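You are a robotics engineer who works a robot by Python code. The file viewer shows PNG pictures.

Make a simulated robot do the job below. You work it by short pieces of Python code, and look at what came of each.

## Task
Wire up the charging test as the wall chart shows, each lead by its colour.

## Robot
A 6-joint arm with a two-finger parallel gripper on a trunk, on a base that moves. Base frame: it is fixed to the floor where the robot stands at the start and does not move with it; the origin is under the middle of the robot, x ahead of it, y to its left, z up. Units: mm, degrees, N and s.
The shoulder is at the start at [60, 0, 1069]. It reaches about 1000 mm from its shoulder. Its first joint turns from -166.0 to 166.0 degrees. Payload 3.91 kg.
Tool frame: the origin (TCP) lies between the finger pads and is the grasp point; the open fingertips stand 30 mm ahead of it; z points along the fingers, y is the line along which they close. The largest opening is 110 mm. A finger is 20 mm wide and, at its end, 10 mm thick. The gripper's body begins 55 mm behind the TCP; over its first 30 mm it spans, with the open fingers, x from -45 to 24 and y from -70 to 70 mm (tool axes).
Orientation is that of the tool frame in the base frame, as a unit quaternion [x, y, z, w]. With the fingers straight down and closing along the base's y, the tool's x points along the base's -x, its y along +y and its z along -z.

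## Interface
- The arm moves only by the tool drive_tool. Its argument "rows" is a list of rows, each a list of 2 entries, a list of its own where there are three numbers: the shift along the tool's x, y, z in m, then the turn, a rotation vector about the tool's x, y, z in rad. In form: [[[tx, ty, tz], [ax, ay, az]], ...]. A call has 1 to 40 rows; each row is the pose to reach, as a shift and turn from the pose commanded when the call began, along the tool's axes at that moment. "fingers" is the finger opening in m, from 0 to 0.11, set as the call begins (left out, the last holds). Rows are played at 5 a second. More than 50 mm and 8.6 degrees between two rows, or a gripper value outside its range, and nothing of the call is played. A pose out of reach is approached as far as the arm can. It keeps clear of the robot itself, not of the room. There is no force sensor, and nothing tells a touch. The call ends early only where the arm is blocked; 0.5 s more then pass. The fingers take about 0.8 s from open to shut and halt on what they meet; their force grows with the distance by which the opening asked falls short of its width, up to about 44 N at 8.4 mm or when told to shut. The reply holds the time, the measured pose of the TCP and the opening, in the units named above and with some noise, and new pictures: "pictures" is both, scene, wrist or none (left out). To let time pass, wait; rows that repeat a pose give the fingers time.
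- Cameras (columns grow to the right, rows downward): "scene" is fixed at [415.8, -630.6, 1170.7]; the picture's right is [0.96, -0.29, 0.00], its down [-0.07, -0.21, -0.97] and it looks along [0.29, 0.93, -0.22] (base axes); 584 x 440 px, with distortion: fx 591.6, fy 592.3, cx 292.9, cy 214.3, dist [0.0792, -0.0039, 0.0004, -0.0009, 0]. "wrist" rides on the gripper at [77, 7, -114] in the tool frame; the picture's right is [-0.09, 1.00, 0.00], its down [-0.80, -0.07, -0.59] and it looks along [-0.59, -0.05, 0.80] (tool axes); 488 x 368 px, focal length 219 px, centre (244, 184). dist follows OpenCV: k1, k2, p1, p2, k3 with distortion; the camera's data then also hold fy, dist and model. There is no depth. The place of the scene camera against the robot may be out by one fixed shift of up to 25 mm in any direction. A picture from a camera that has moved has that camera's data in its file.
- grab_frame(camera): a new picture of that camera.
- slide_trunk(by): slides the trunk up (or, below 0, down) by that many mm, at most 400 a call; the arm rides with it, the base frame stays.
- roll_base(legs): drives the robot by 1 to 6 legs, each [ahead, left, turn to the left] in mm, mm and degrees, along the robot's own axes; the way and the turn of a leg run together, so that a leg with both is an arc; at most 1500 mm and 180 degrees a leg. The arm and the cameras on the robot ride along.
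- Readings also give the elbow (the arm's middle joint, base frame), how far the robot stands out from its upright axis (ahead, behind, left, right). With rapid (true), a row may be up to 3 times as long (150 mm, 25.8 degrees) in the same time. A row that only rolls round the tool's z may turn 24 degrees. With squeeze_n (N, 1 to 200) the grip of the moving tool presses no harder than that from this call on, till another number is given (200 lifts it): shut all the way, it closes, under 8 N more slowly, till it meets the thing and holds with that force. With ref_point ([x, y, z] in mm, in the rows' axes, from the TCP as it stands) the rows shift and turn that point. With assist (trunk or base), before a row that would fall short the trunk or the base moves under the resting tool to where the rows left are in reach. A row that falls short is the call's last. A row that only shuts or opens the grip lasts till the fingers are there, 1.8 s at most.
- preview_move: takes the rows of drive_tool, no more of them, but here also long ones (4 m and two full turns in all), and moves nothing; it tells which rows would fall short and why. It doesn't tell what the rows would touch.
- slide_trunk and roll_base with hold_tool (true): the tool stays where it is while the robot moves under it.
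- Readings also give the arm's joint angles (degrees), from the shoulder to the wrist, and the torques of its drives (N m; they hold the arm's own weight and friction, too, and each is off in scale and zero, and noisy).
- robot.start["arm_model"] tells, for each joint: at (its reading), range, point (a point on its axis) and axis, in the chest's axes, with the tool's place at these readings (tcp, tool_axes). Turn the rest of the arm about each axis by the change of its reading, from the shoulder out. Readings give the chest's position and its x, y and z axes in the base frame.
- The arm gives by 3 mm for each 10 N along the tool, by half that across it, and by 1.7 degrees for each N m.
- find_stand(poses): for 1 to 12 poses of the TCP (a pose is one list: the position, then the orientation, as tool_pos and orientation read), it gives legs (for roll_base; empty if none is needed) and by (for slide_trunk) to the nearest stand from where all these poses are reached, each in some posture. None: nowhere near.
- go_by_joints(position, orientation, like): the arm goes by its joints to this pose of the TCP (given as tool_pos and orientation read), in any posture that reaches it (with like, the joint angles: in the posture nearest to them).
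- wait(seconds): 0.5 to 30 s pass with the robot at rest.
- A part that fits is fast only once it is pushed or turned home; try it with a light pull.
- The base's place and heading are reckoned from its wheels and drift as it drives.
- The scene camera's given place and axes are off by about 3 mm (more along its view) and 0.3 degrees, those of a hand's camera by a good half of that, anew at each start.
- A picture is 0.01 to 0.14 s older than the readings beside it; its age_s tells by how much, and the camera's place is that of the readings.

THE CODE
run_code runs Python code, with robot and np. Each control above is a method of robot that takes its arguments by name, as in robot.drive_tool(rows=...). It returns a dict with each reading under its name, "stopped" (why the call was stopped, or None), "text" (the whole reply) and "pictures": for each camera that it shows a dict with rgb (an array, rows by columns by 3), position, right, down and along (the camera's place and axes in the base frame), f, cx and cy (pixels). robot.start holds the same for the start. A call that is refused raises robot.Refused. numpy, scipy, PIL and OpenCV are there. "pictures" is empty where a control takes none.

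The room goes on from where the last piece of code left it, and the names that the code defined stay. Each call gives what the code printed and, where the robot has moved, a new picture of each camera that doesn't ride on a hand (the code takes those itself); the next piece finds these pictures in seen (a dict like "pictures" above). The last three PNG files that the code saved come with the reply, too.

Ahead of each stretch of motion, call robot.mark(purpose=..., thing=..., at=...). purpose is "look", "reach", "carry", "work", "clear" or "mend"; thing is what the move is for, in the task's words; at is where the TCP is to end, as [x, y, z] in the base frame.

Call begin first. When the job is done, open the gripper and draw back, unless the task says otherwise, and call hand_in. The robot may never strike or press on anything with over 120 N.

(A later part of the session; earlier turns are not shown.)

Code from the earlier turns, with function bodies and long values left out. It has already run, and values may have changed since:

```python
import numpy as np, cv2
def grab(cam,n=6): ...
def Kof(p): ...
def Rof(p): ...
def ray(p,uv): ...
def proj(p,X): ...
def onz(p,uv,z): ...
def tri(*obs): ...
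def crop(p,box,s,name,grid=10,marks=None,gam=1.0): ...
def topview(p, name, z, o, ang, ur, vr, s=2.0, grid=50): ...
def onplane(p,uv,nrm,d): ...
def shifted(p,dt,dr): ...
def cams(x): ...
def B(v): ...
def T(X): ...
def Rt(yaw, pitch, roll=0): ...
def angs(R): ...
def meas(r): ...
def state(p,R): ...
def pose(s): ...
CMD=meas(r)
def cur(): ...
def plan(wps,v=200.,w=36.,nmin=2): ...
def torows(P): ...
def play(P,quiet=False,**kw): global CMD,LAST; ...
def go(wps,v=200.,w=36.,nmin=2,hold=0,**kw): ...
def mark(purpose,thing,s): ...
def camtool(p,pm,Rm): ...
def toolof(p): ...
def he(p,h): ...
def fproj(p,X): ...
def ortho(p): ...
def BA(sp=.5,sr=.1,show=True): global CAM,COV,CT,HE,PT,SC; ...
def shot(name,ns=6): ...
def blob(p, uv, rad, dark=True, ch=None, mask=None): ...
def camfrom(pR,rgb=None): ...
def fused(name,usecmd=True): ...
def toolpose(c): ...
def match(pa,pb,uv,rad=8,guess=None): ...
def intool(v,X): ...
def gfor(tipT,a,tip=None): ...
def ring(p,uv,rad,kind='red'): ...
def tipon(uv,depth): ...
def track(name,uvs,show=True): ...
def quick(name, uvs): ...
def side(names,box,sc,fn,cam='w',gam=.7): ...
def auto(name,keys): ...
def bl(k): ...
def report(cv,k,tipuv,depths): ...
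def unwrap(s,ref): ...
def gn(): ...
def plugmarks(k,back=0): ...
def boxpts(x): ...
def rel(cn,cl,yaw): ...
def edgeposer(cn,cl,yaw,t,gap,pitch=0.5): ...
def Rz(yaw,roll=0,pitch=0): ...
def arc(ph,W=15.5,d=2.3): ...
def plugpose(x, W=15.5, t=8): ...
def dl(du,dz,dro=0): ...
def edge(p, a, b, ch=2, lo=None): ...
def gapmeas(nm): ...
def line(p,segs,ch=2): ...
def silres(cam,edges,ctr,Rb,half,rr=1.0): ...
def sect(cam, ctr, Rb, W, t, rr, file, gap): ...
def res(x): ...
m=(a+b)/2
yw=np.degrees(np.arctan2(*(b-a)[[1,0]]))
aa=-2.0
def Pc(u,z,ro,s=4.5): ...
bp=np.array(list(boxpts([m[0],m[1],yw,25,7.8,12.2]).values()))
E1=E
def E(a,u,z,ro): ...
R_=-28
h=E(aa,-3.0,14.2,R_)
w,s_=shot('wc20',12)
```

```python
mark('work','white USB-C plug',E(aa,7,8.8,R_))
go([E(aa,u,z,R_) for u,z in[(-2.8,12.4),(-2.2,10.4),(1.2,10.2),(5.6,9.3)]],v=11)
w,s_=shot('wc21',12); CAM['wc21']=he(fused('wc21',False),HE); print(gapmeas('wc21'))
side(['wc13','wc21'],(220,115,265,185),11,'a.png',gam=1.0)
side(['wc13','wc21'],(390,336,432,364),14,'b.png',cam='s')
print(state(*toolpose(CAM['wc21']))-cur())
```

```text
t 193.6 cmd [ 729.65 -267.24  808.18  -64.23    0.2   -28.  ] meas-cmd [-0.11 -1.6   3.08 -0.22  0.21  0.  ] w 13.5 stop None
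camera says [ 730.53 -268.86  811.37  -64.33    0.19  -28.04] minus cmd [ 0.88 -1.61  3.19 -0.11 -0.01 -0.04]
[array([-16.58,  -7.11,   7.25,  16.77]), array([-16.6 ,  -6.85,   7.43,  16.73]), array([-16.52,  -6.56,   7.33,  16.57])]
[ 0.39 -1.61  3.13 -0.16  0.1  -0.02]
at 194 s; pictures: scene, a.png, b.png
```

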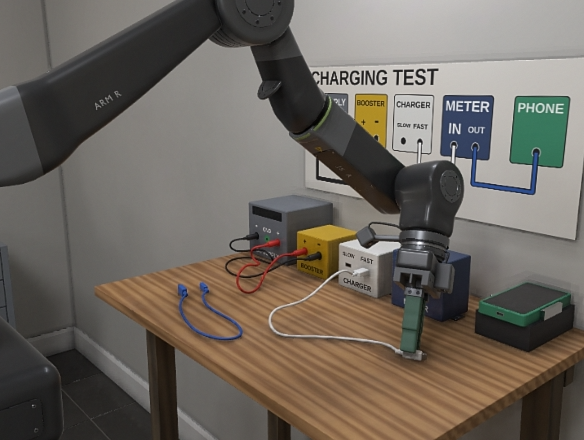

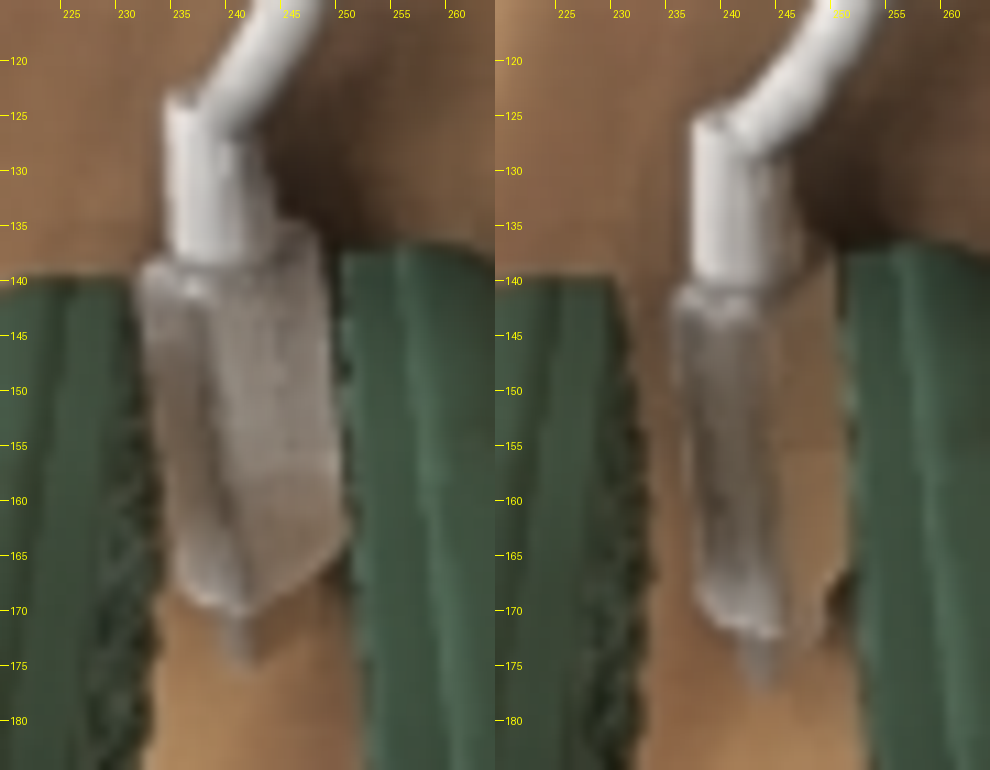

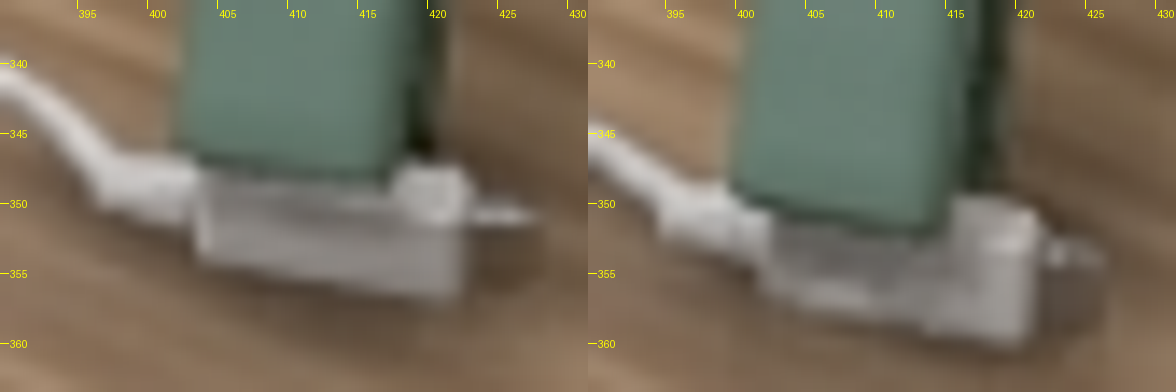

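```python
h=E(aa,-13.3,15.0,-3); mark('mend','white USB-C plug',h)
go([E(aa,5,17,-26),E(aa,-6,19,-14),h],v=25,w=25,hold=1)
w,s_=shot('wc22',12); CAM['wc22']=he(fused('wc22',False),HE); print(gapmeas('wc22'))
side(['wc16','wc22'],(205,110,260,180),10,'a.png',gam=1.0)
side(['wc16','wc22'],(390,336,432,364),14,'b.png',cam='s')
print(state(*toolpose(CAM['wc22']))-cur())
```

```text
t 195.5 cmd [ 746.25 -259.24  817.04  -64.23    0.2    -3.  ] meas-cmd [-1.23 -2.81  0.2  -0.13  0.16 -0.29] w 13.6 stop None
camera says [ 745.96 -262.76  817.04  -64.42    0.31   -3.25] minus cmd [-0.3  -3.52 -0.01 -0.19  0.11 -0.25]
[array([-17.1 ,  -6.8 ,   6.87,  17.05]), array([-17.03,  -6.16,   7.16,  17.18]), array([-16.85,  -5.79,   6.76,  17.13])]
[-0.76 -3.16  0.1  -0.16  0.13 -0.27]
at 196 s; pictures: scene, a.png, b.png
```

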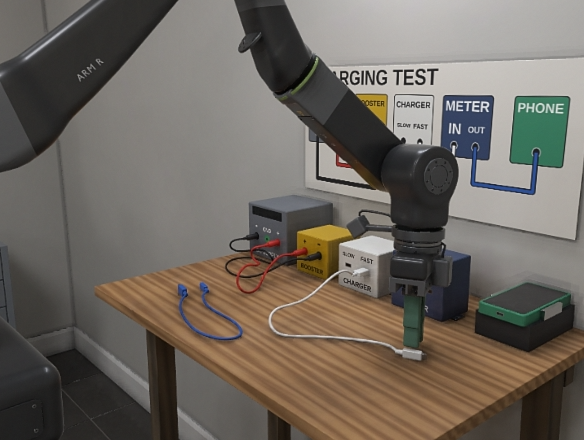

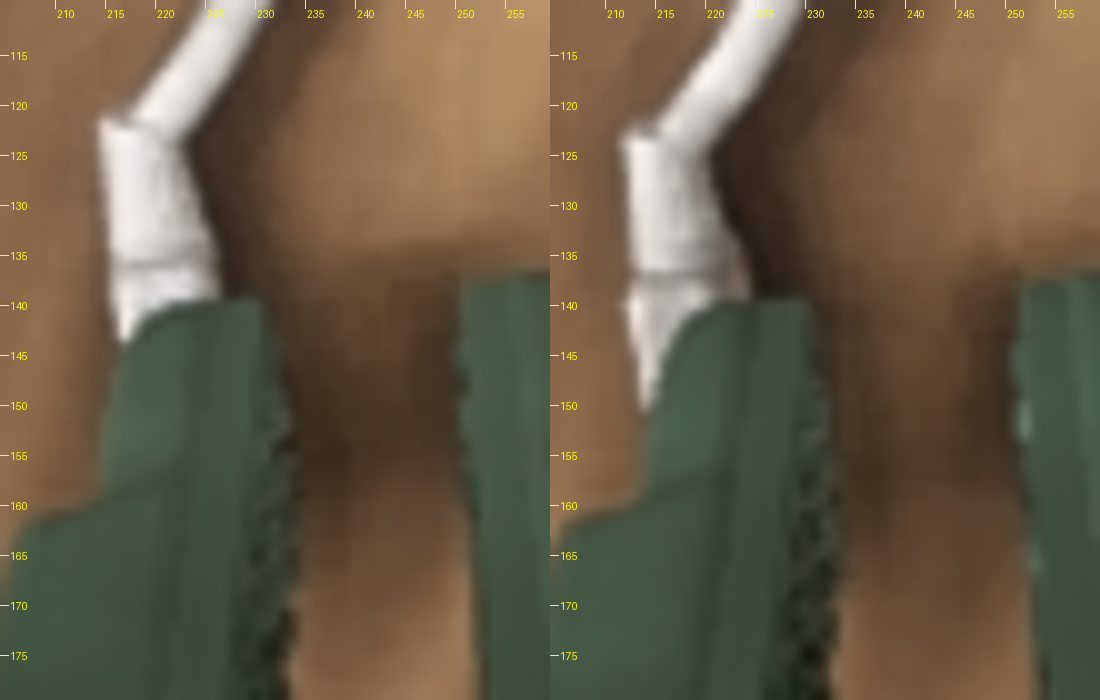

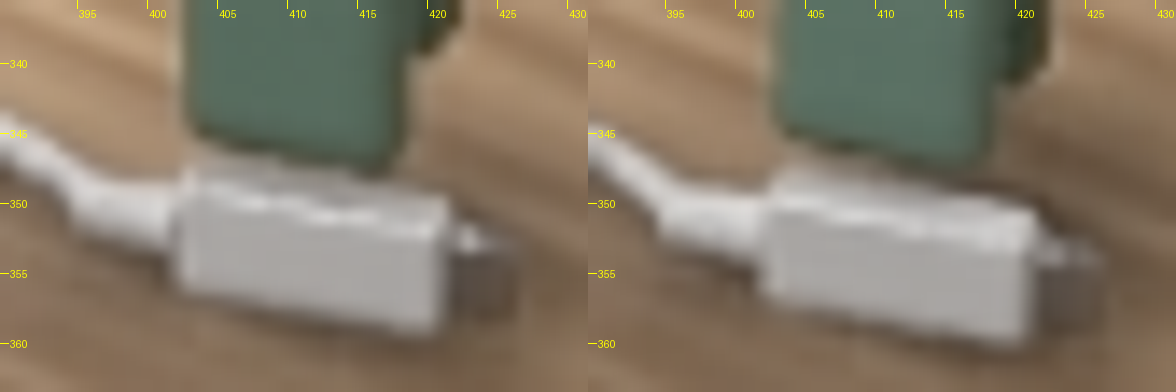

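```python
mark('work','white USB-C plug',E(aa,6,8.8,-16))
go([E(aa,u,z,ro) for u,z,ro in[(-13.5,12.6,-3),(-13.4,10.0,-3),(-9.4,10.0,-2)]],v=9,w=14)
w,s_=shot('wc23',12); CAM['wc23']=he(fused('wc23',False),HE)
side(['wc22','wc23'],(205,110,260,180),10,'a.png',gam=1.0)
side(['wc22','wc23'],(390,336,432,364),14,'b.png',cam='s')
print(state(*toolpose(CAM['wc23']))-cur())
```

```text
t 197.2 cmd [ 742.7  -260.95  812.16  -64.23    0.2    -2.  ] meas-cmd [ 0.49 -0.97  2.36  0.02  0.23 -0.16] w 13.1 stop None
camera says [ 744.62 -261.74  815.85  -64.23    0.38   -2.04] minus cmd [ 1.93 -0.78  3.69 -0.    0.18 -0.04]
[ 1.21 -0.87  3.02  0.01  0.2  -0.1 ]
at 197 s; pictures: scene, a.png, b.png
```

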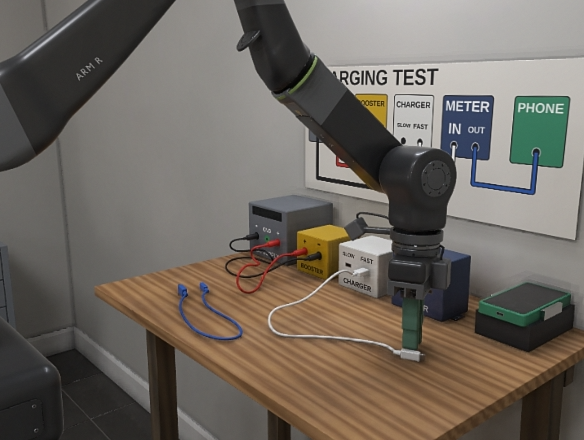

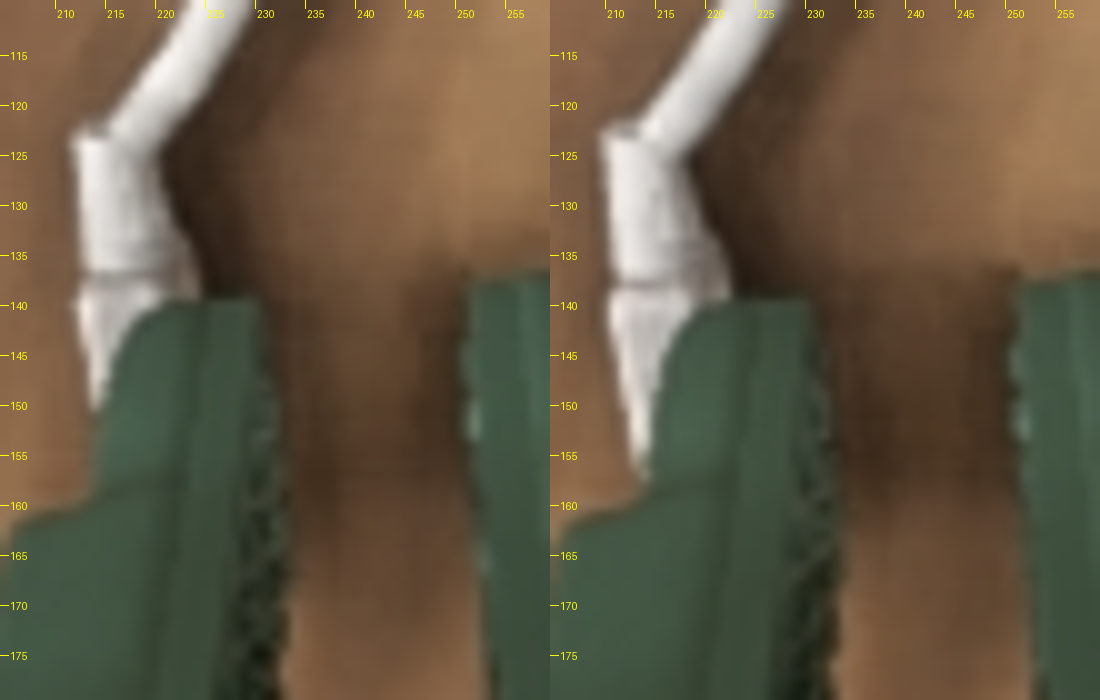

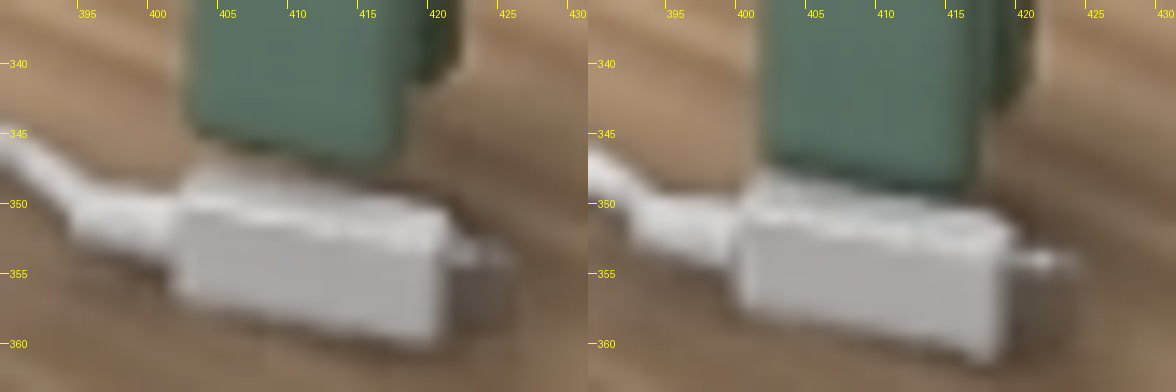

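```python
go([E(aa,u,z,ro) for u,z,ro in[(-8.4,10.3,3),(-4.4,10.6,4.5)]],v=8,w=12)
w,s_=shot('wc24',12); CAM['wc24']=he(fused('wc24',False),HE)
side(['wc23','wc24'],(205,110,260,180),10,'a.png',gam=1.0)
side(['wc23','wc24'],(390,338,432,366),14,'b.png',cam='s')
print(state(*toolpose(CAM['wc24']))-cur())
```

```text
t 198.8 cmd [ 737.87 -263.28  813.52  -64.23    0.2     4.5 ] meas-cmd [ 0.31 -1.66  4.17  0.16  0.46  0.02] w 13.3 stop None
camera says [ 737.64 -265.67  816.83  -64.17    0.55    4.56] minus cmd [-0.24 -2.39  3.31  0.06  0.35  0.06]
[ 0.03 -2.02  3.74  0.11  0.4   0.04]
at 199 s; pictures: scene, a.png, b.png
```

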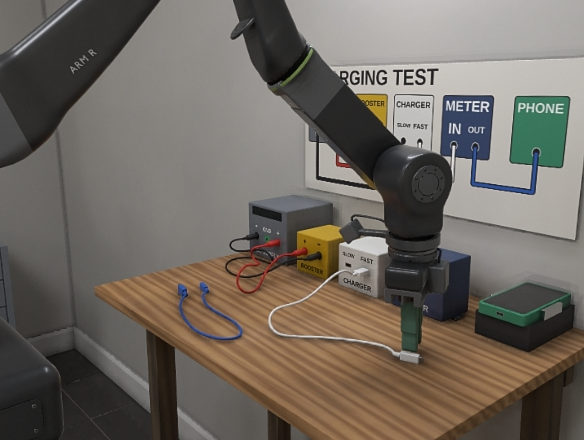

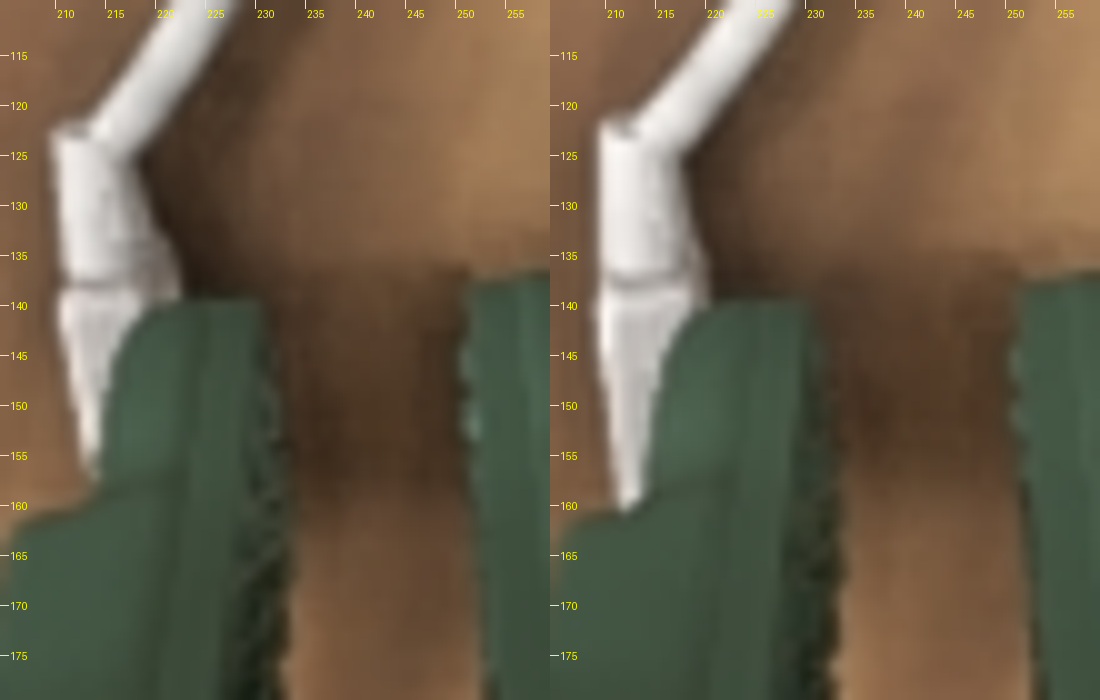

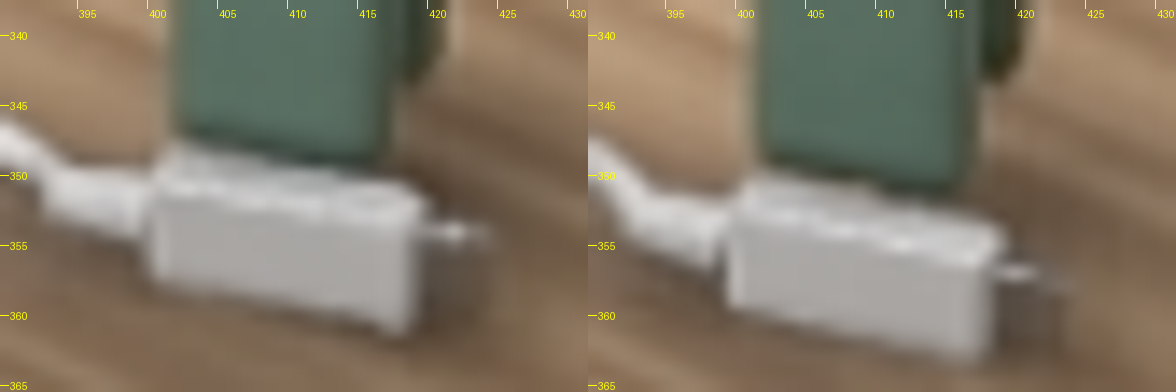

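```python
go([E(aa,-4.4,14.2,4.5),E(aa,-2.5,14.4,3),E(aa,-2.3,11.2,3)],v=12,w=12)
w,s_=shot('wc25',12); CAM['wc25']=he(fused('wc25',False),HE)
side(['wc24','wc25'],(205,110,260,180),10,'a.png',gam=1.0)
side(['wc24','wc25'],(390,338,432,366),14,'b.png',cam='s')
print(state(*toolpose(CAM['wc25']))-cur())
```

```text
t 200.2 cmd [ 736.06 -264.15  813.95  -64.23    0.2     3.  ] meas-cmd [-0.06 -2.95  1.89 -0.07  0.07 -0.09] w 13.2 stop None
camera says [ 736.76 -266.29  816.48  -64.28    0.41    2.99] minus cmd [ 0.7  -2.14  2.53 -0.05  0.21 -0.01]
[ 0.32 -2.55  2.21 -0.06  0.14 -0.05]
at 200 s; pictures: scene, a.png, b.png
```

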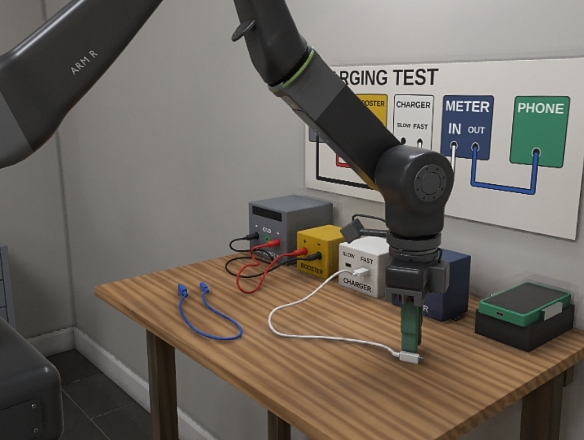

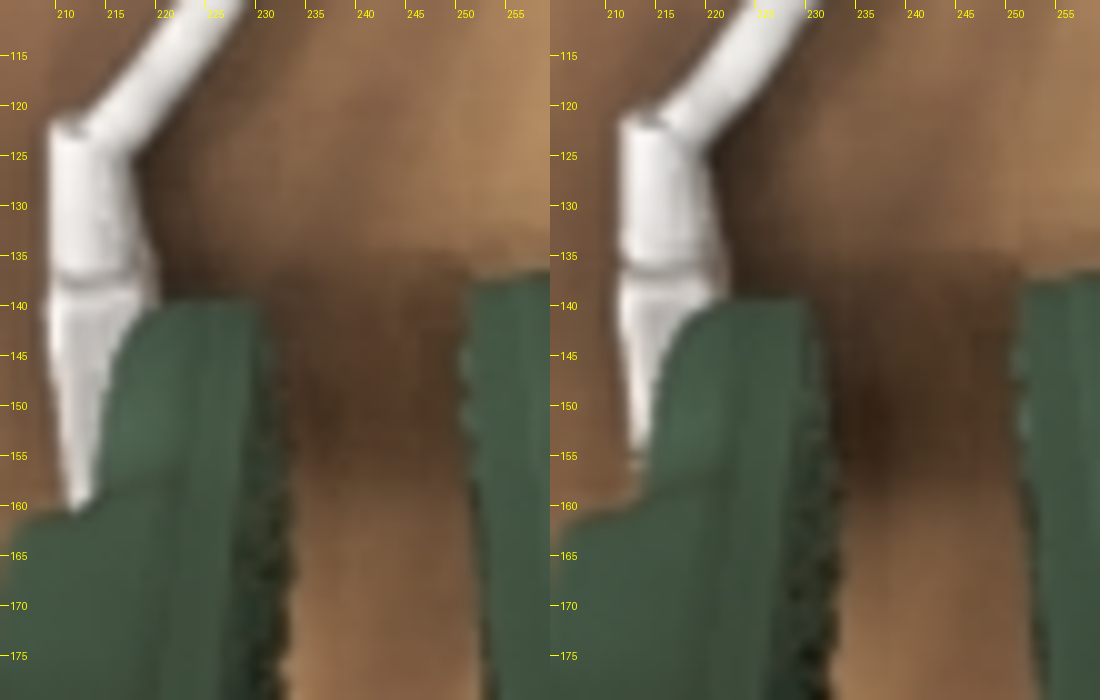

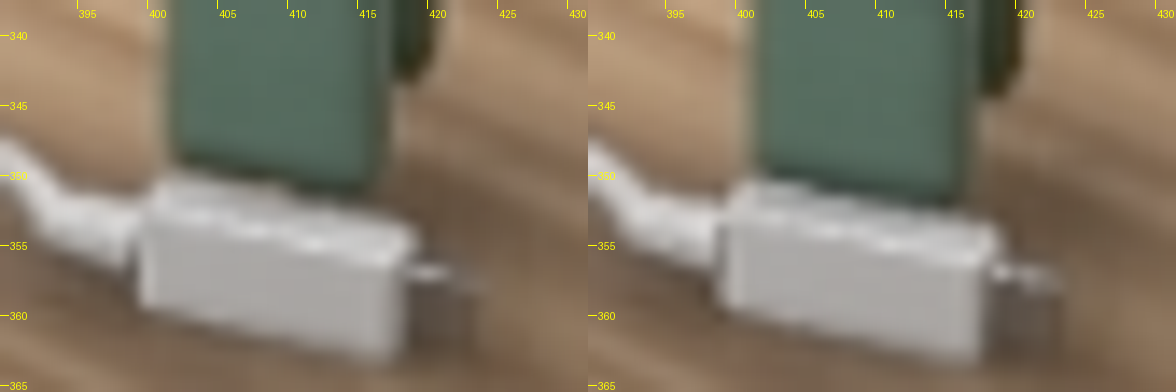

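```python
go([E(aa,u,z,ro) for u,z,ro in[(-1.6,10.3,3),(1.0,10.4,4),(5.0,11.9,13)]],v=8,w=12)
w,s_=shot('wc26',12); CAM['wc26']=he(fused('wc26',False),HE)
side(['wc25','wc26'],(205,110,260,180),10,'a.png',gam=1.0)
side(['wc25','wc26'],(388,340,430,368),14,'b.png',cam='s')
print(state(*toolpose(CAM['wc26']))-cur())
```

```text
t 202.1 cmd [ 728.87 -267.62  815.74  -64.23    0.2    13.  ] meas-cmd [-0.98 -1.88  4.53  0.06  0.24 -0.23] w 12.9 stop None
camera says [ 729.24 -270.6   821.    -64.21    0.47   12.88] minus cmd [ 0.37 -2.99  5.26  0.02  0.27 -0.12]
[-0.31 -2.43  4.89  0.04  0.25 -0.18]
at 202 s; pictures: scene, a.png, b.png
```

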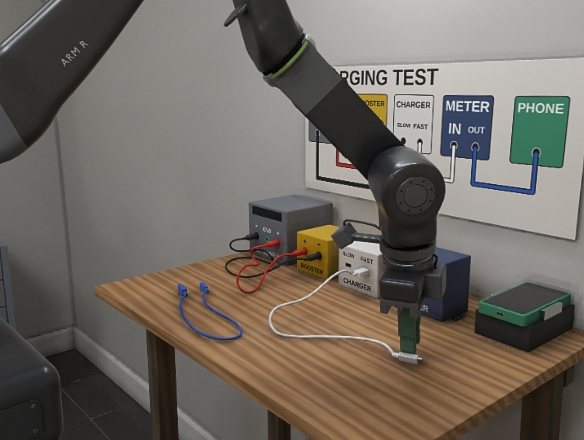

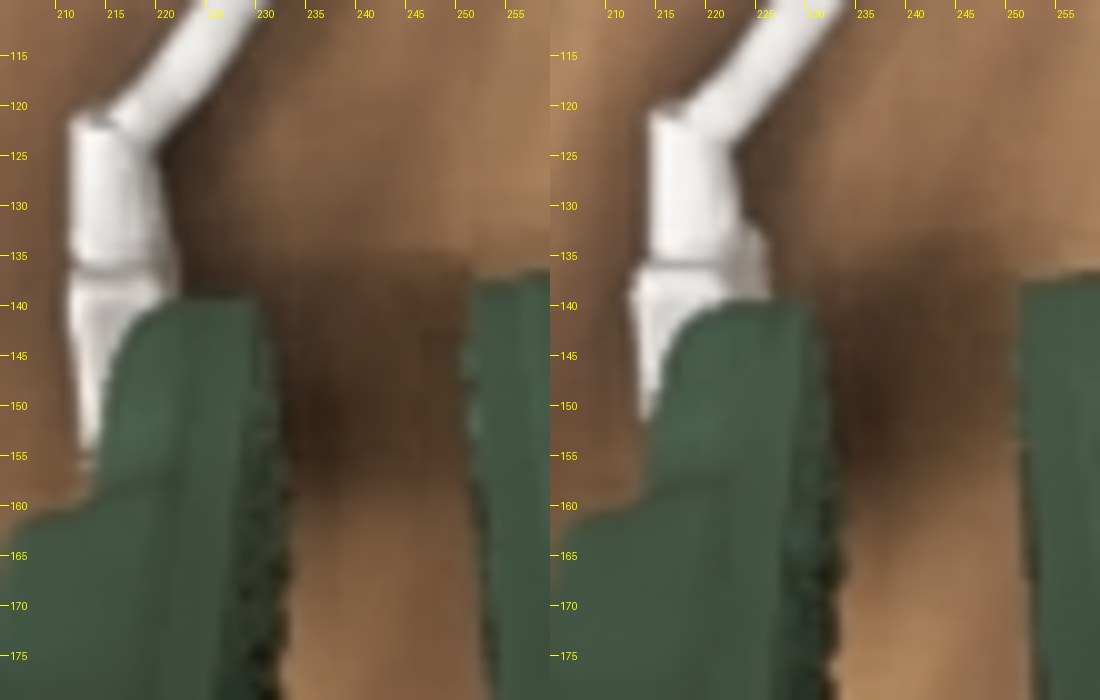

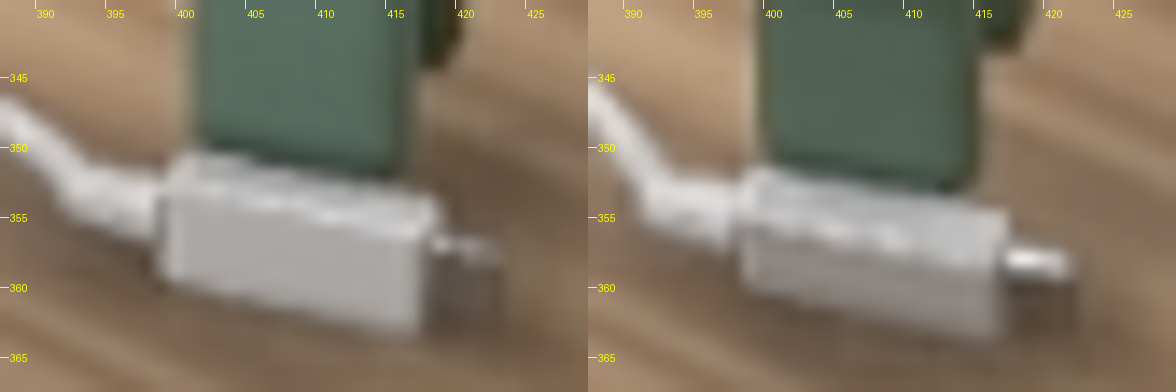

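```python
P6=lambda u,z,ro:Pc(u,z,ro,6.0)
go([P6(u,z,ro) for u,z,ro in[(13.5,11.6,2),(17.5,11.7,-10),(21,10.9,-16),(22.8,9.9,-16)]],v=11,w=20)
w,s_=shot('wc27',12); CAM['wc27']=he(fused('wc27',False),HE); print(gapmeas('wc27'))
side(['wc26','wc27'],(205,110,260,180),10,'a.png',gam=1.0)
side(['wc26','wc27'],(388,340,430,368),14,'b.png',cam='s')
print(state(*toolpose(CAM['wc27']))-cur())
```

```text
t 204.4 cmd [ 719.3  -272.23  808.67  -64.23    0.2   -16.  ] meas-cmd [-2.75 -3.66  0.1  -0.09  0.41 -0.2 ] w 13.3 stop None
camera says [ 717.83 -276.39  809.09  -64.35    0.58  -16.3 ] minus cmd [-1.47 -4.16  0.42 -0.12  0.38 -0.3 ]
[array([-16.68,  -7.02,   6.64,  17.14]), array([-16.81,  -6.75,   6.91,  17.3 ]), array([-16.72,  -7.  ,   6.49,  17.13])]
[-2.11 -3.91  0.26 -0.11  0.39 -0.25]
at 205 s; pictures: scene, a.png, b.png
```

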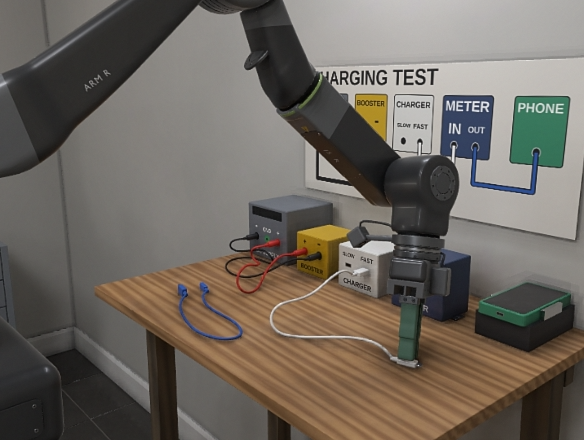

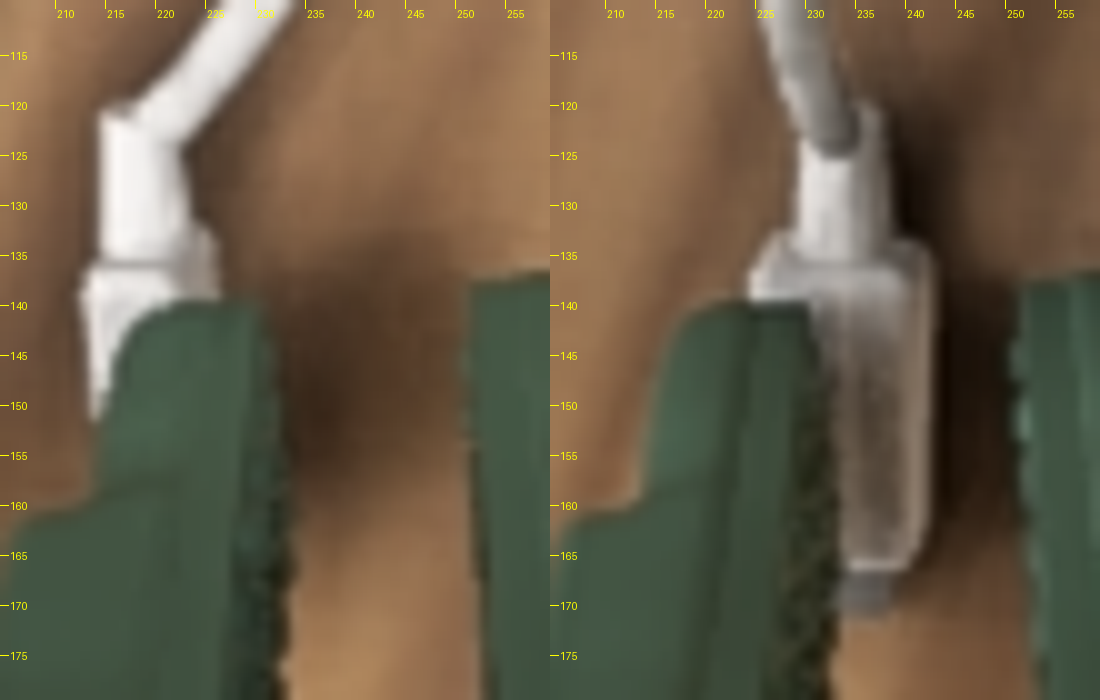

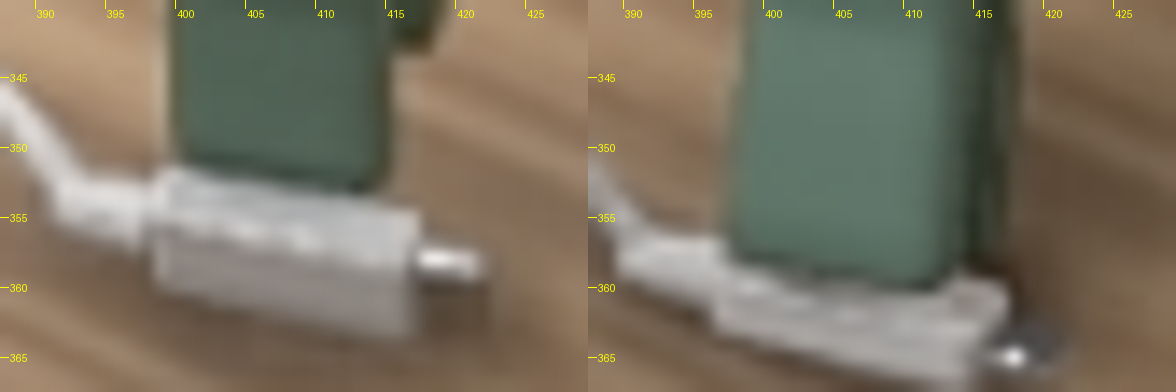

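```python
def Ey(a,u,z,ro,dy): s=E(a,u,z,ro); s[3]+=dy; return s
mark('work','white USB-C plug',Ey(-4,24.5,9.3,-16,-5))
go([Ey(-2.5,17.6,9.2,-16,-1.5),Ey(-4,20.3,9.3,-16,-5),Ey(-4,22.3,9.3,-16,-5)],v=8,w=12)
w,s_=shot('wc28',12); CAM['wc28']=he(fused('wc28',False),HE)
side(['wc27','wc28'],(212,110,262,180),11,'a.png',gam=1.0)
side(['wc27','wc28'],(384,344,426,372),14,'b.png',cam='s')
print(state(*toolpose(CAM['wc28']))-cur())
```

```text
t 205.8 cmd [ 713.69 -272.71  809.72  -69.23    0.2   -16.  ] meas-cmd [-0.85 -0.54 -1.82  0.34  0.05 -0.46] w 13.3 stop None
camera says [ 712.97 -274.36  809.    -69.11    0.3   -16.28] minus cmd [-0.72 -1.65 -0.72  0.12  0.1  -0.28]
[-0.78 -1.09 -1.27  0.23  0.07 -0.37]
at 206 s; pictures: scene, a.png, b.png
```

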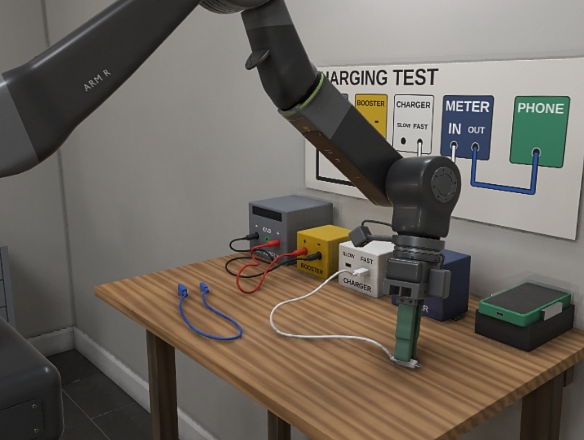

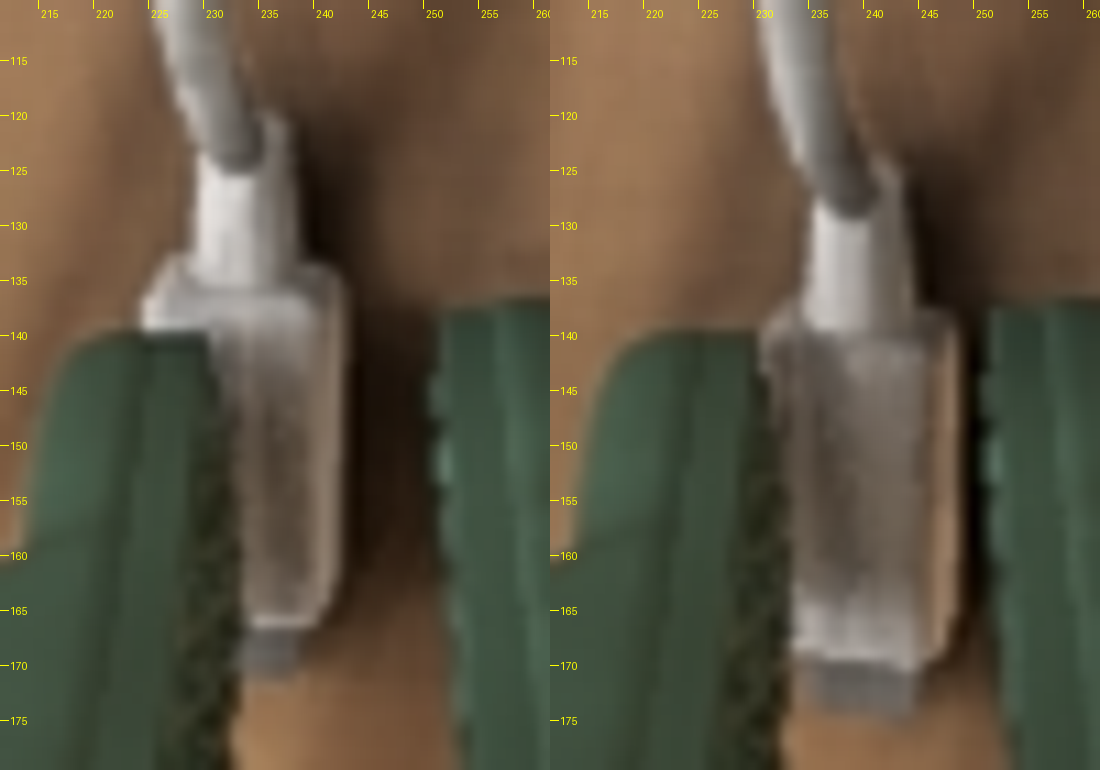

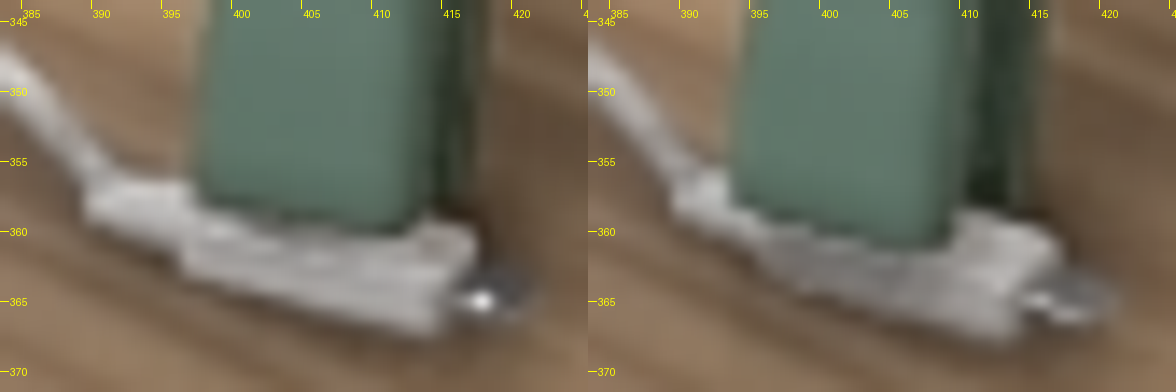

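```python
go([Ey(-4,23,9.8,-16,-7),Ey(-4,25.0,9.9,-16,-8)],v=7,w=12)
w,s_=shot('wc29',12); CAM['wc29']=he(fused('wc29',False),HE)
side(['wc28','wc29'],(212,110,262,180),11,'a.png',gam=1.0)
side(['wc28','wc29'],(384,344,426,372),14,'b.png',cam='s')
print(state(*toolpose(CAM['wc29']))-cur())
```

```text
t 206.7 cmd [ 711.26 -273.88  810.32  -72.23    0.2   -16.  ] meas-cmd [-2.8  -3.48 -0.54  0.03  0.33 -0.28] w 13.3 stop None
camera says [ 710.41 -276.42  810.69  -72.15    0.4   -16.24] minus cmd [-0.85 -2.54  0.37  0.08  0.2  -0.24]
[-1.82 -3.01 -0.08  0.06  0.26 -0.26]
at 207 s; pictures: scene, a.png, b.png
```

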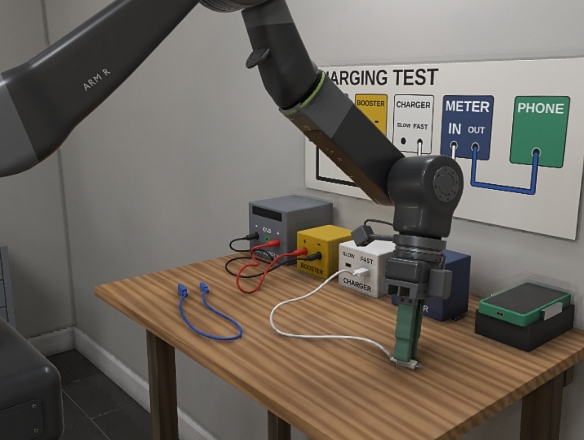

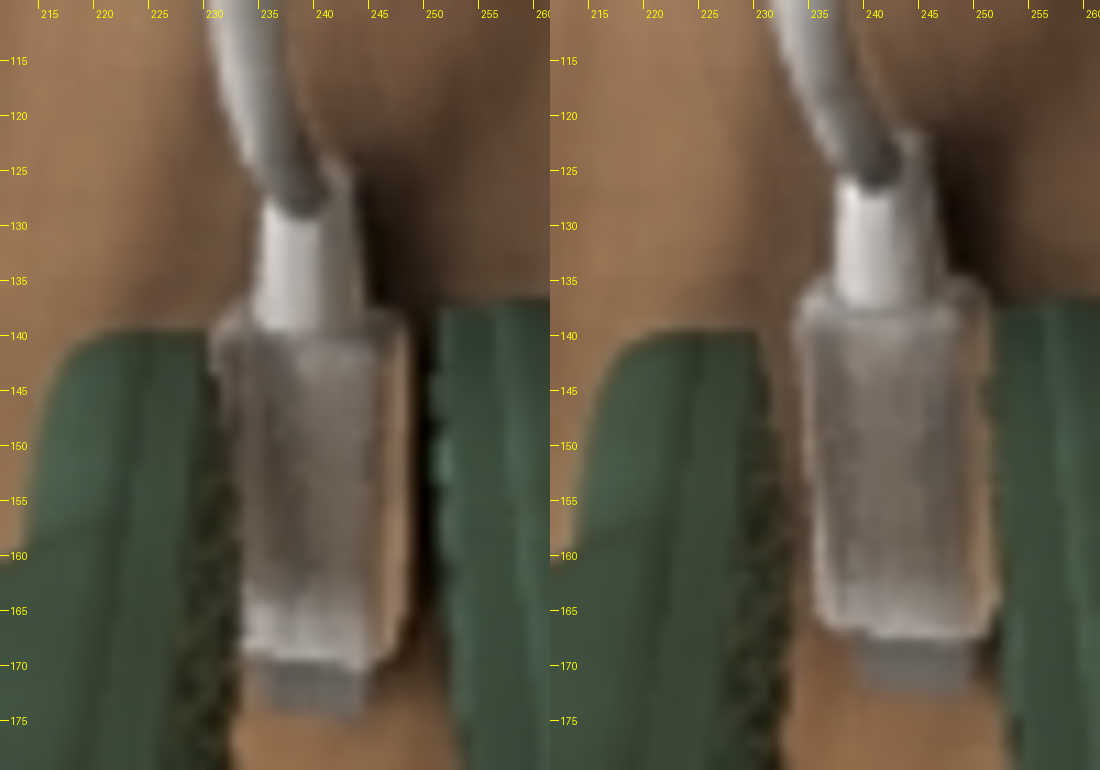

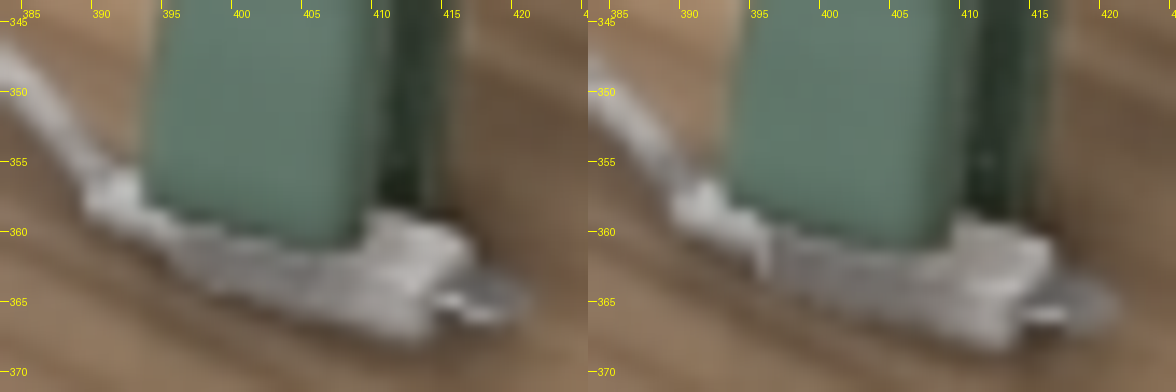

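```python
s=Ey(-4,25.1,1.8,0,-8); mark('reach','white USB-C plug',s)
go([Ey(-4,25.2,7.6,-10,-8),Ey(-4,25.2,4.6,-3,-8),s],v=10,w=16)
w,s_=shot('wc30',12); CAM['wc30']=he(fused('wc30',False),HE)
side(['wc29','wc30'],(212,115,262,185),11,'a.png',gam=1.0)
side(['wc29','wc30'],(384,344,426,372),14,'b.png',cam='s')
print(state(*toolpose(CAM['wc30']))-cur())
```

```text
t 208.5 cmd [ 710.66 -274.17  804.2   -72.23    0.2     0.  ] meas-cmd [-0.44 -2.25  0.1  -0.14  0.36 -0.12] w 13.3 stop None
camera says [ 710.52 -276.01  804.72  -72.29    0.53   -0.05] minus cmd [-0.14 -1.84  0.52 -0.07  0.33 -0.05]
[-0.29 -2.04  0.31 -0.11  0.34 -0.09]
at 209 s; pictures: scene, a.png, b.png
```

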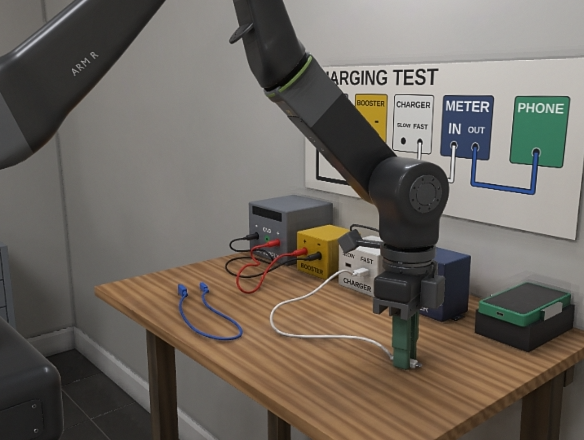

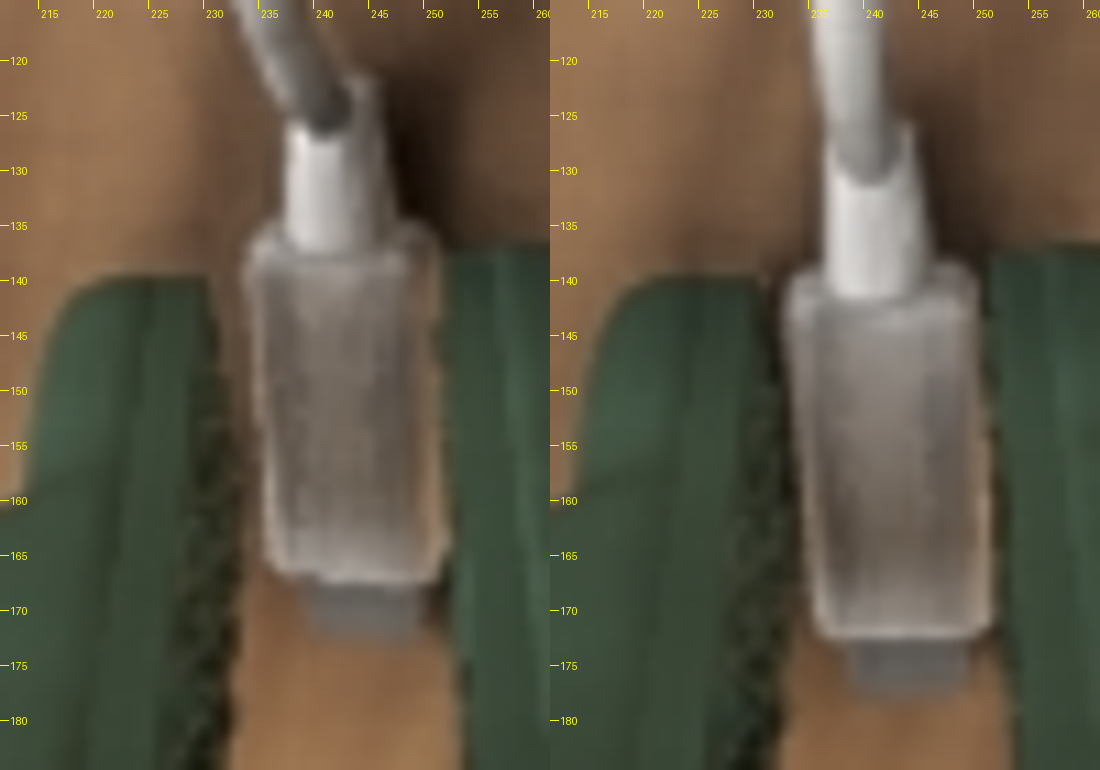

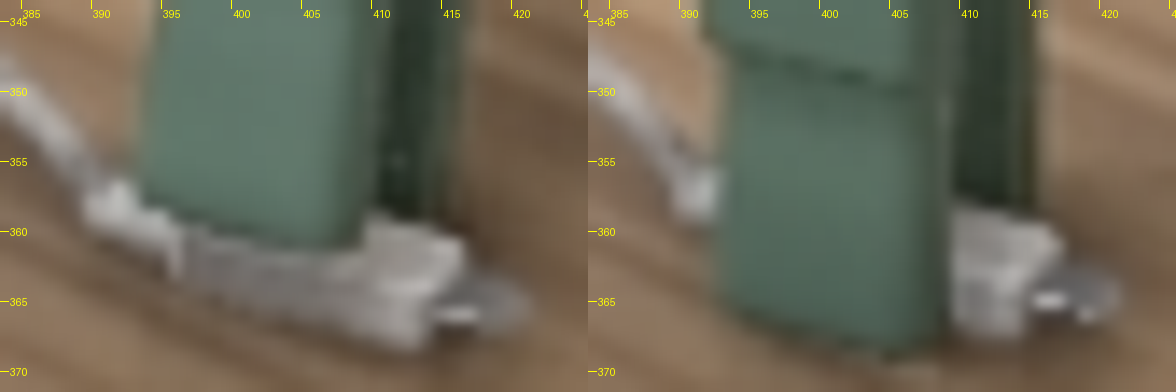

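```python
play([CMD],fingers=0)
w,s_=shot('wc31',12); CAM['wc31']=he(fused('wc31',False),HE); print(gapmeas('wc31'))
side(['wc30','wc31'],(220,120,262,185),12,'a.png',gam=1.0)
side(['wc30','wc31'],(384,344,426,372),14,'b.png',cam='s')
print(state(*toolpose(CAM['wc31'])),state(*toolpose(CAM['wc31']))-cur())
```

```text
t 209.4 cmd [ 710.66 -274.17  804.2   -72.23    0.2     0.  ] meas-cmd [-0.33 -2.25  0.5  -0.14  0.15 -0.22] w 10.9 stop None
camera says [ 710.75 -276.05  805.04  -72.3     0.47   -0.09] minus cmd [ 0.1  -1.88  0.84 -0.07  0.27 -0.09]
[array([-15.52,  -5.72,   6.26,  16.19]), array([-15.61,  -5.5 ,   6.49,  16.32]), array([-15.78,  -5.38,   6.26,  16.26])]
[ 710.54 -276.24  804.87  -72.34    0.41   -0.15] [-0.12 -2.06  0.67 -0.11  0.21 -0.15]
at 209 s; pictures: scene, a.png, b.png
```

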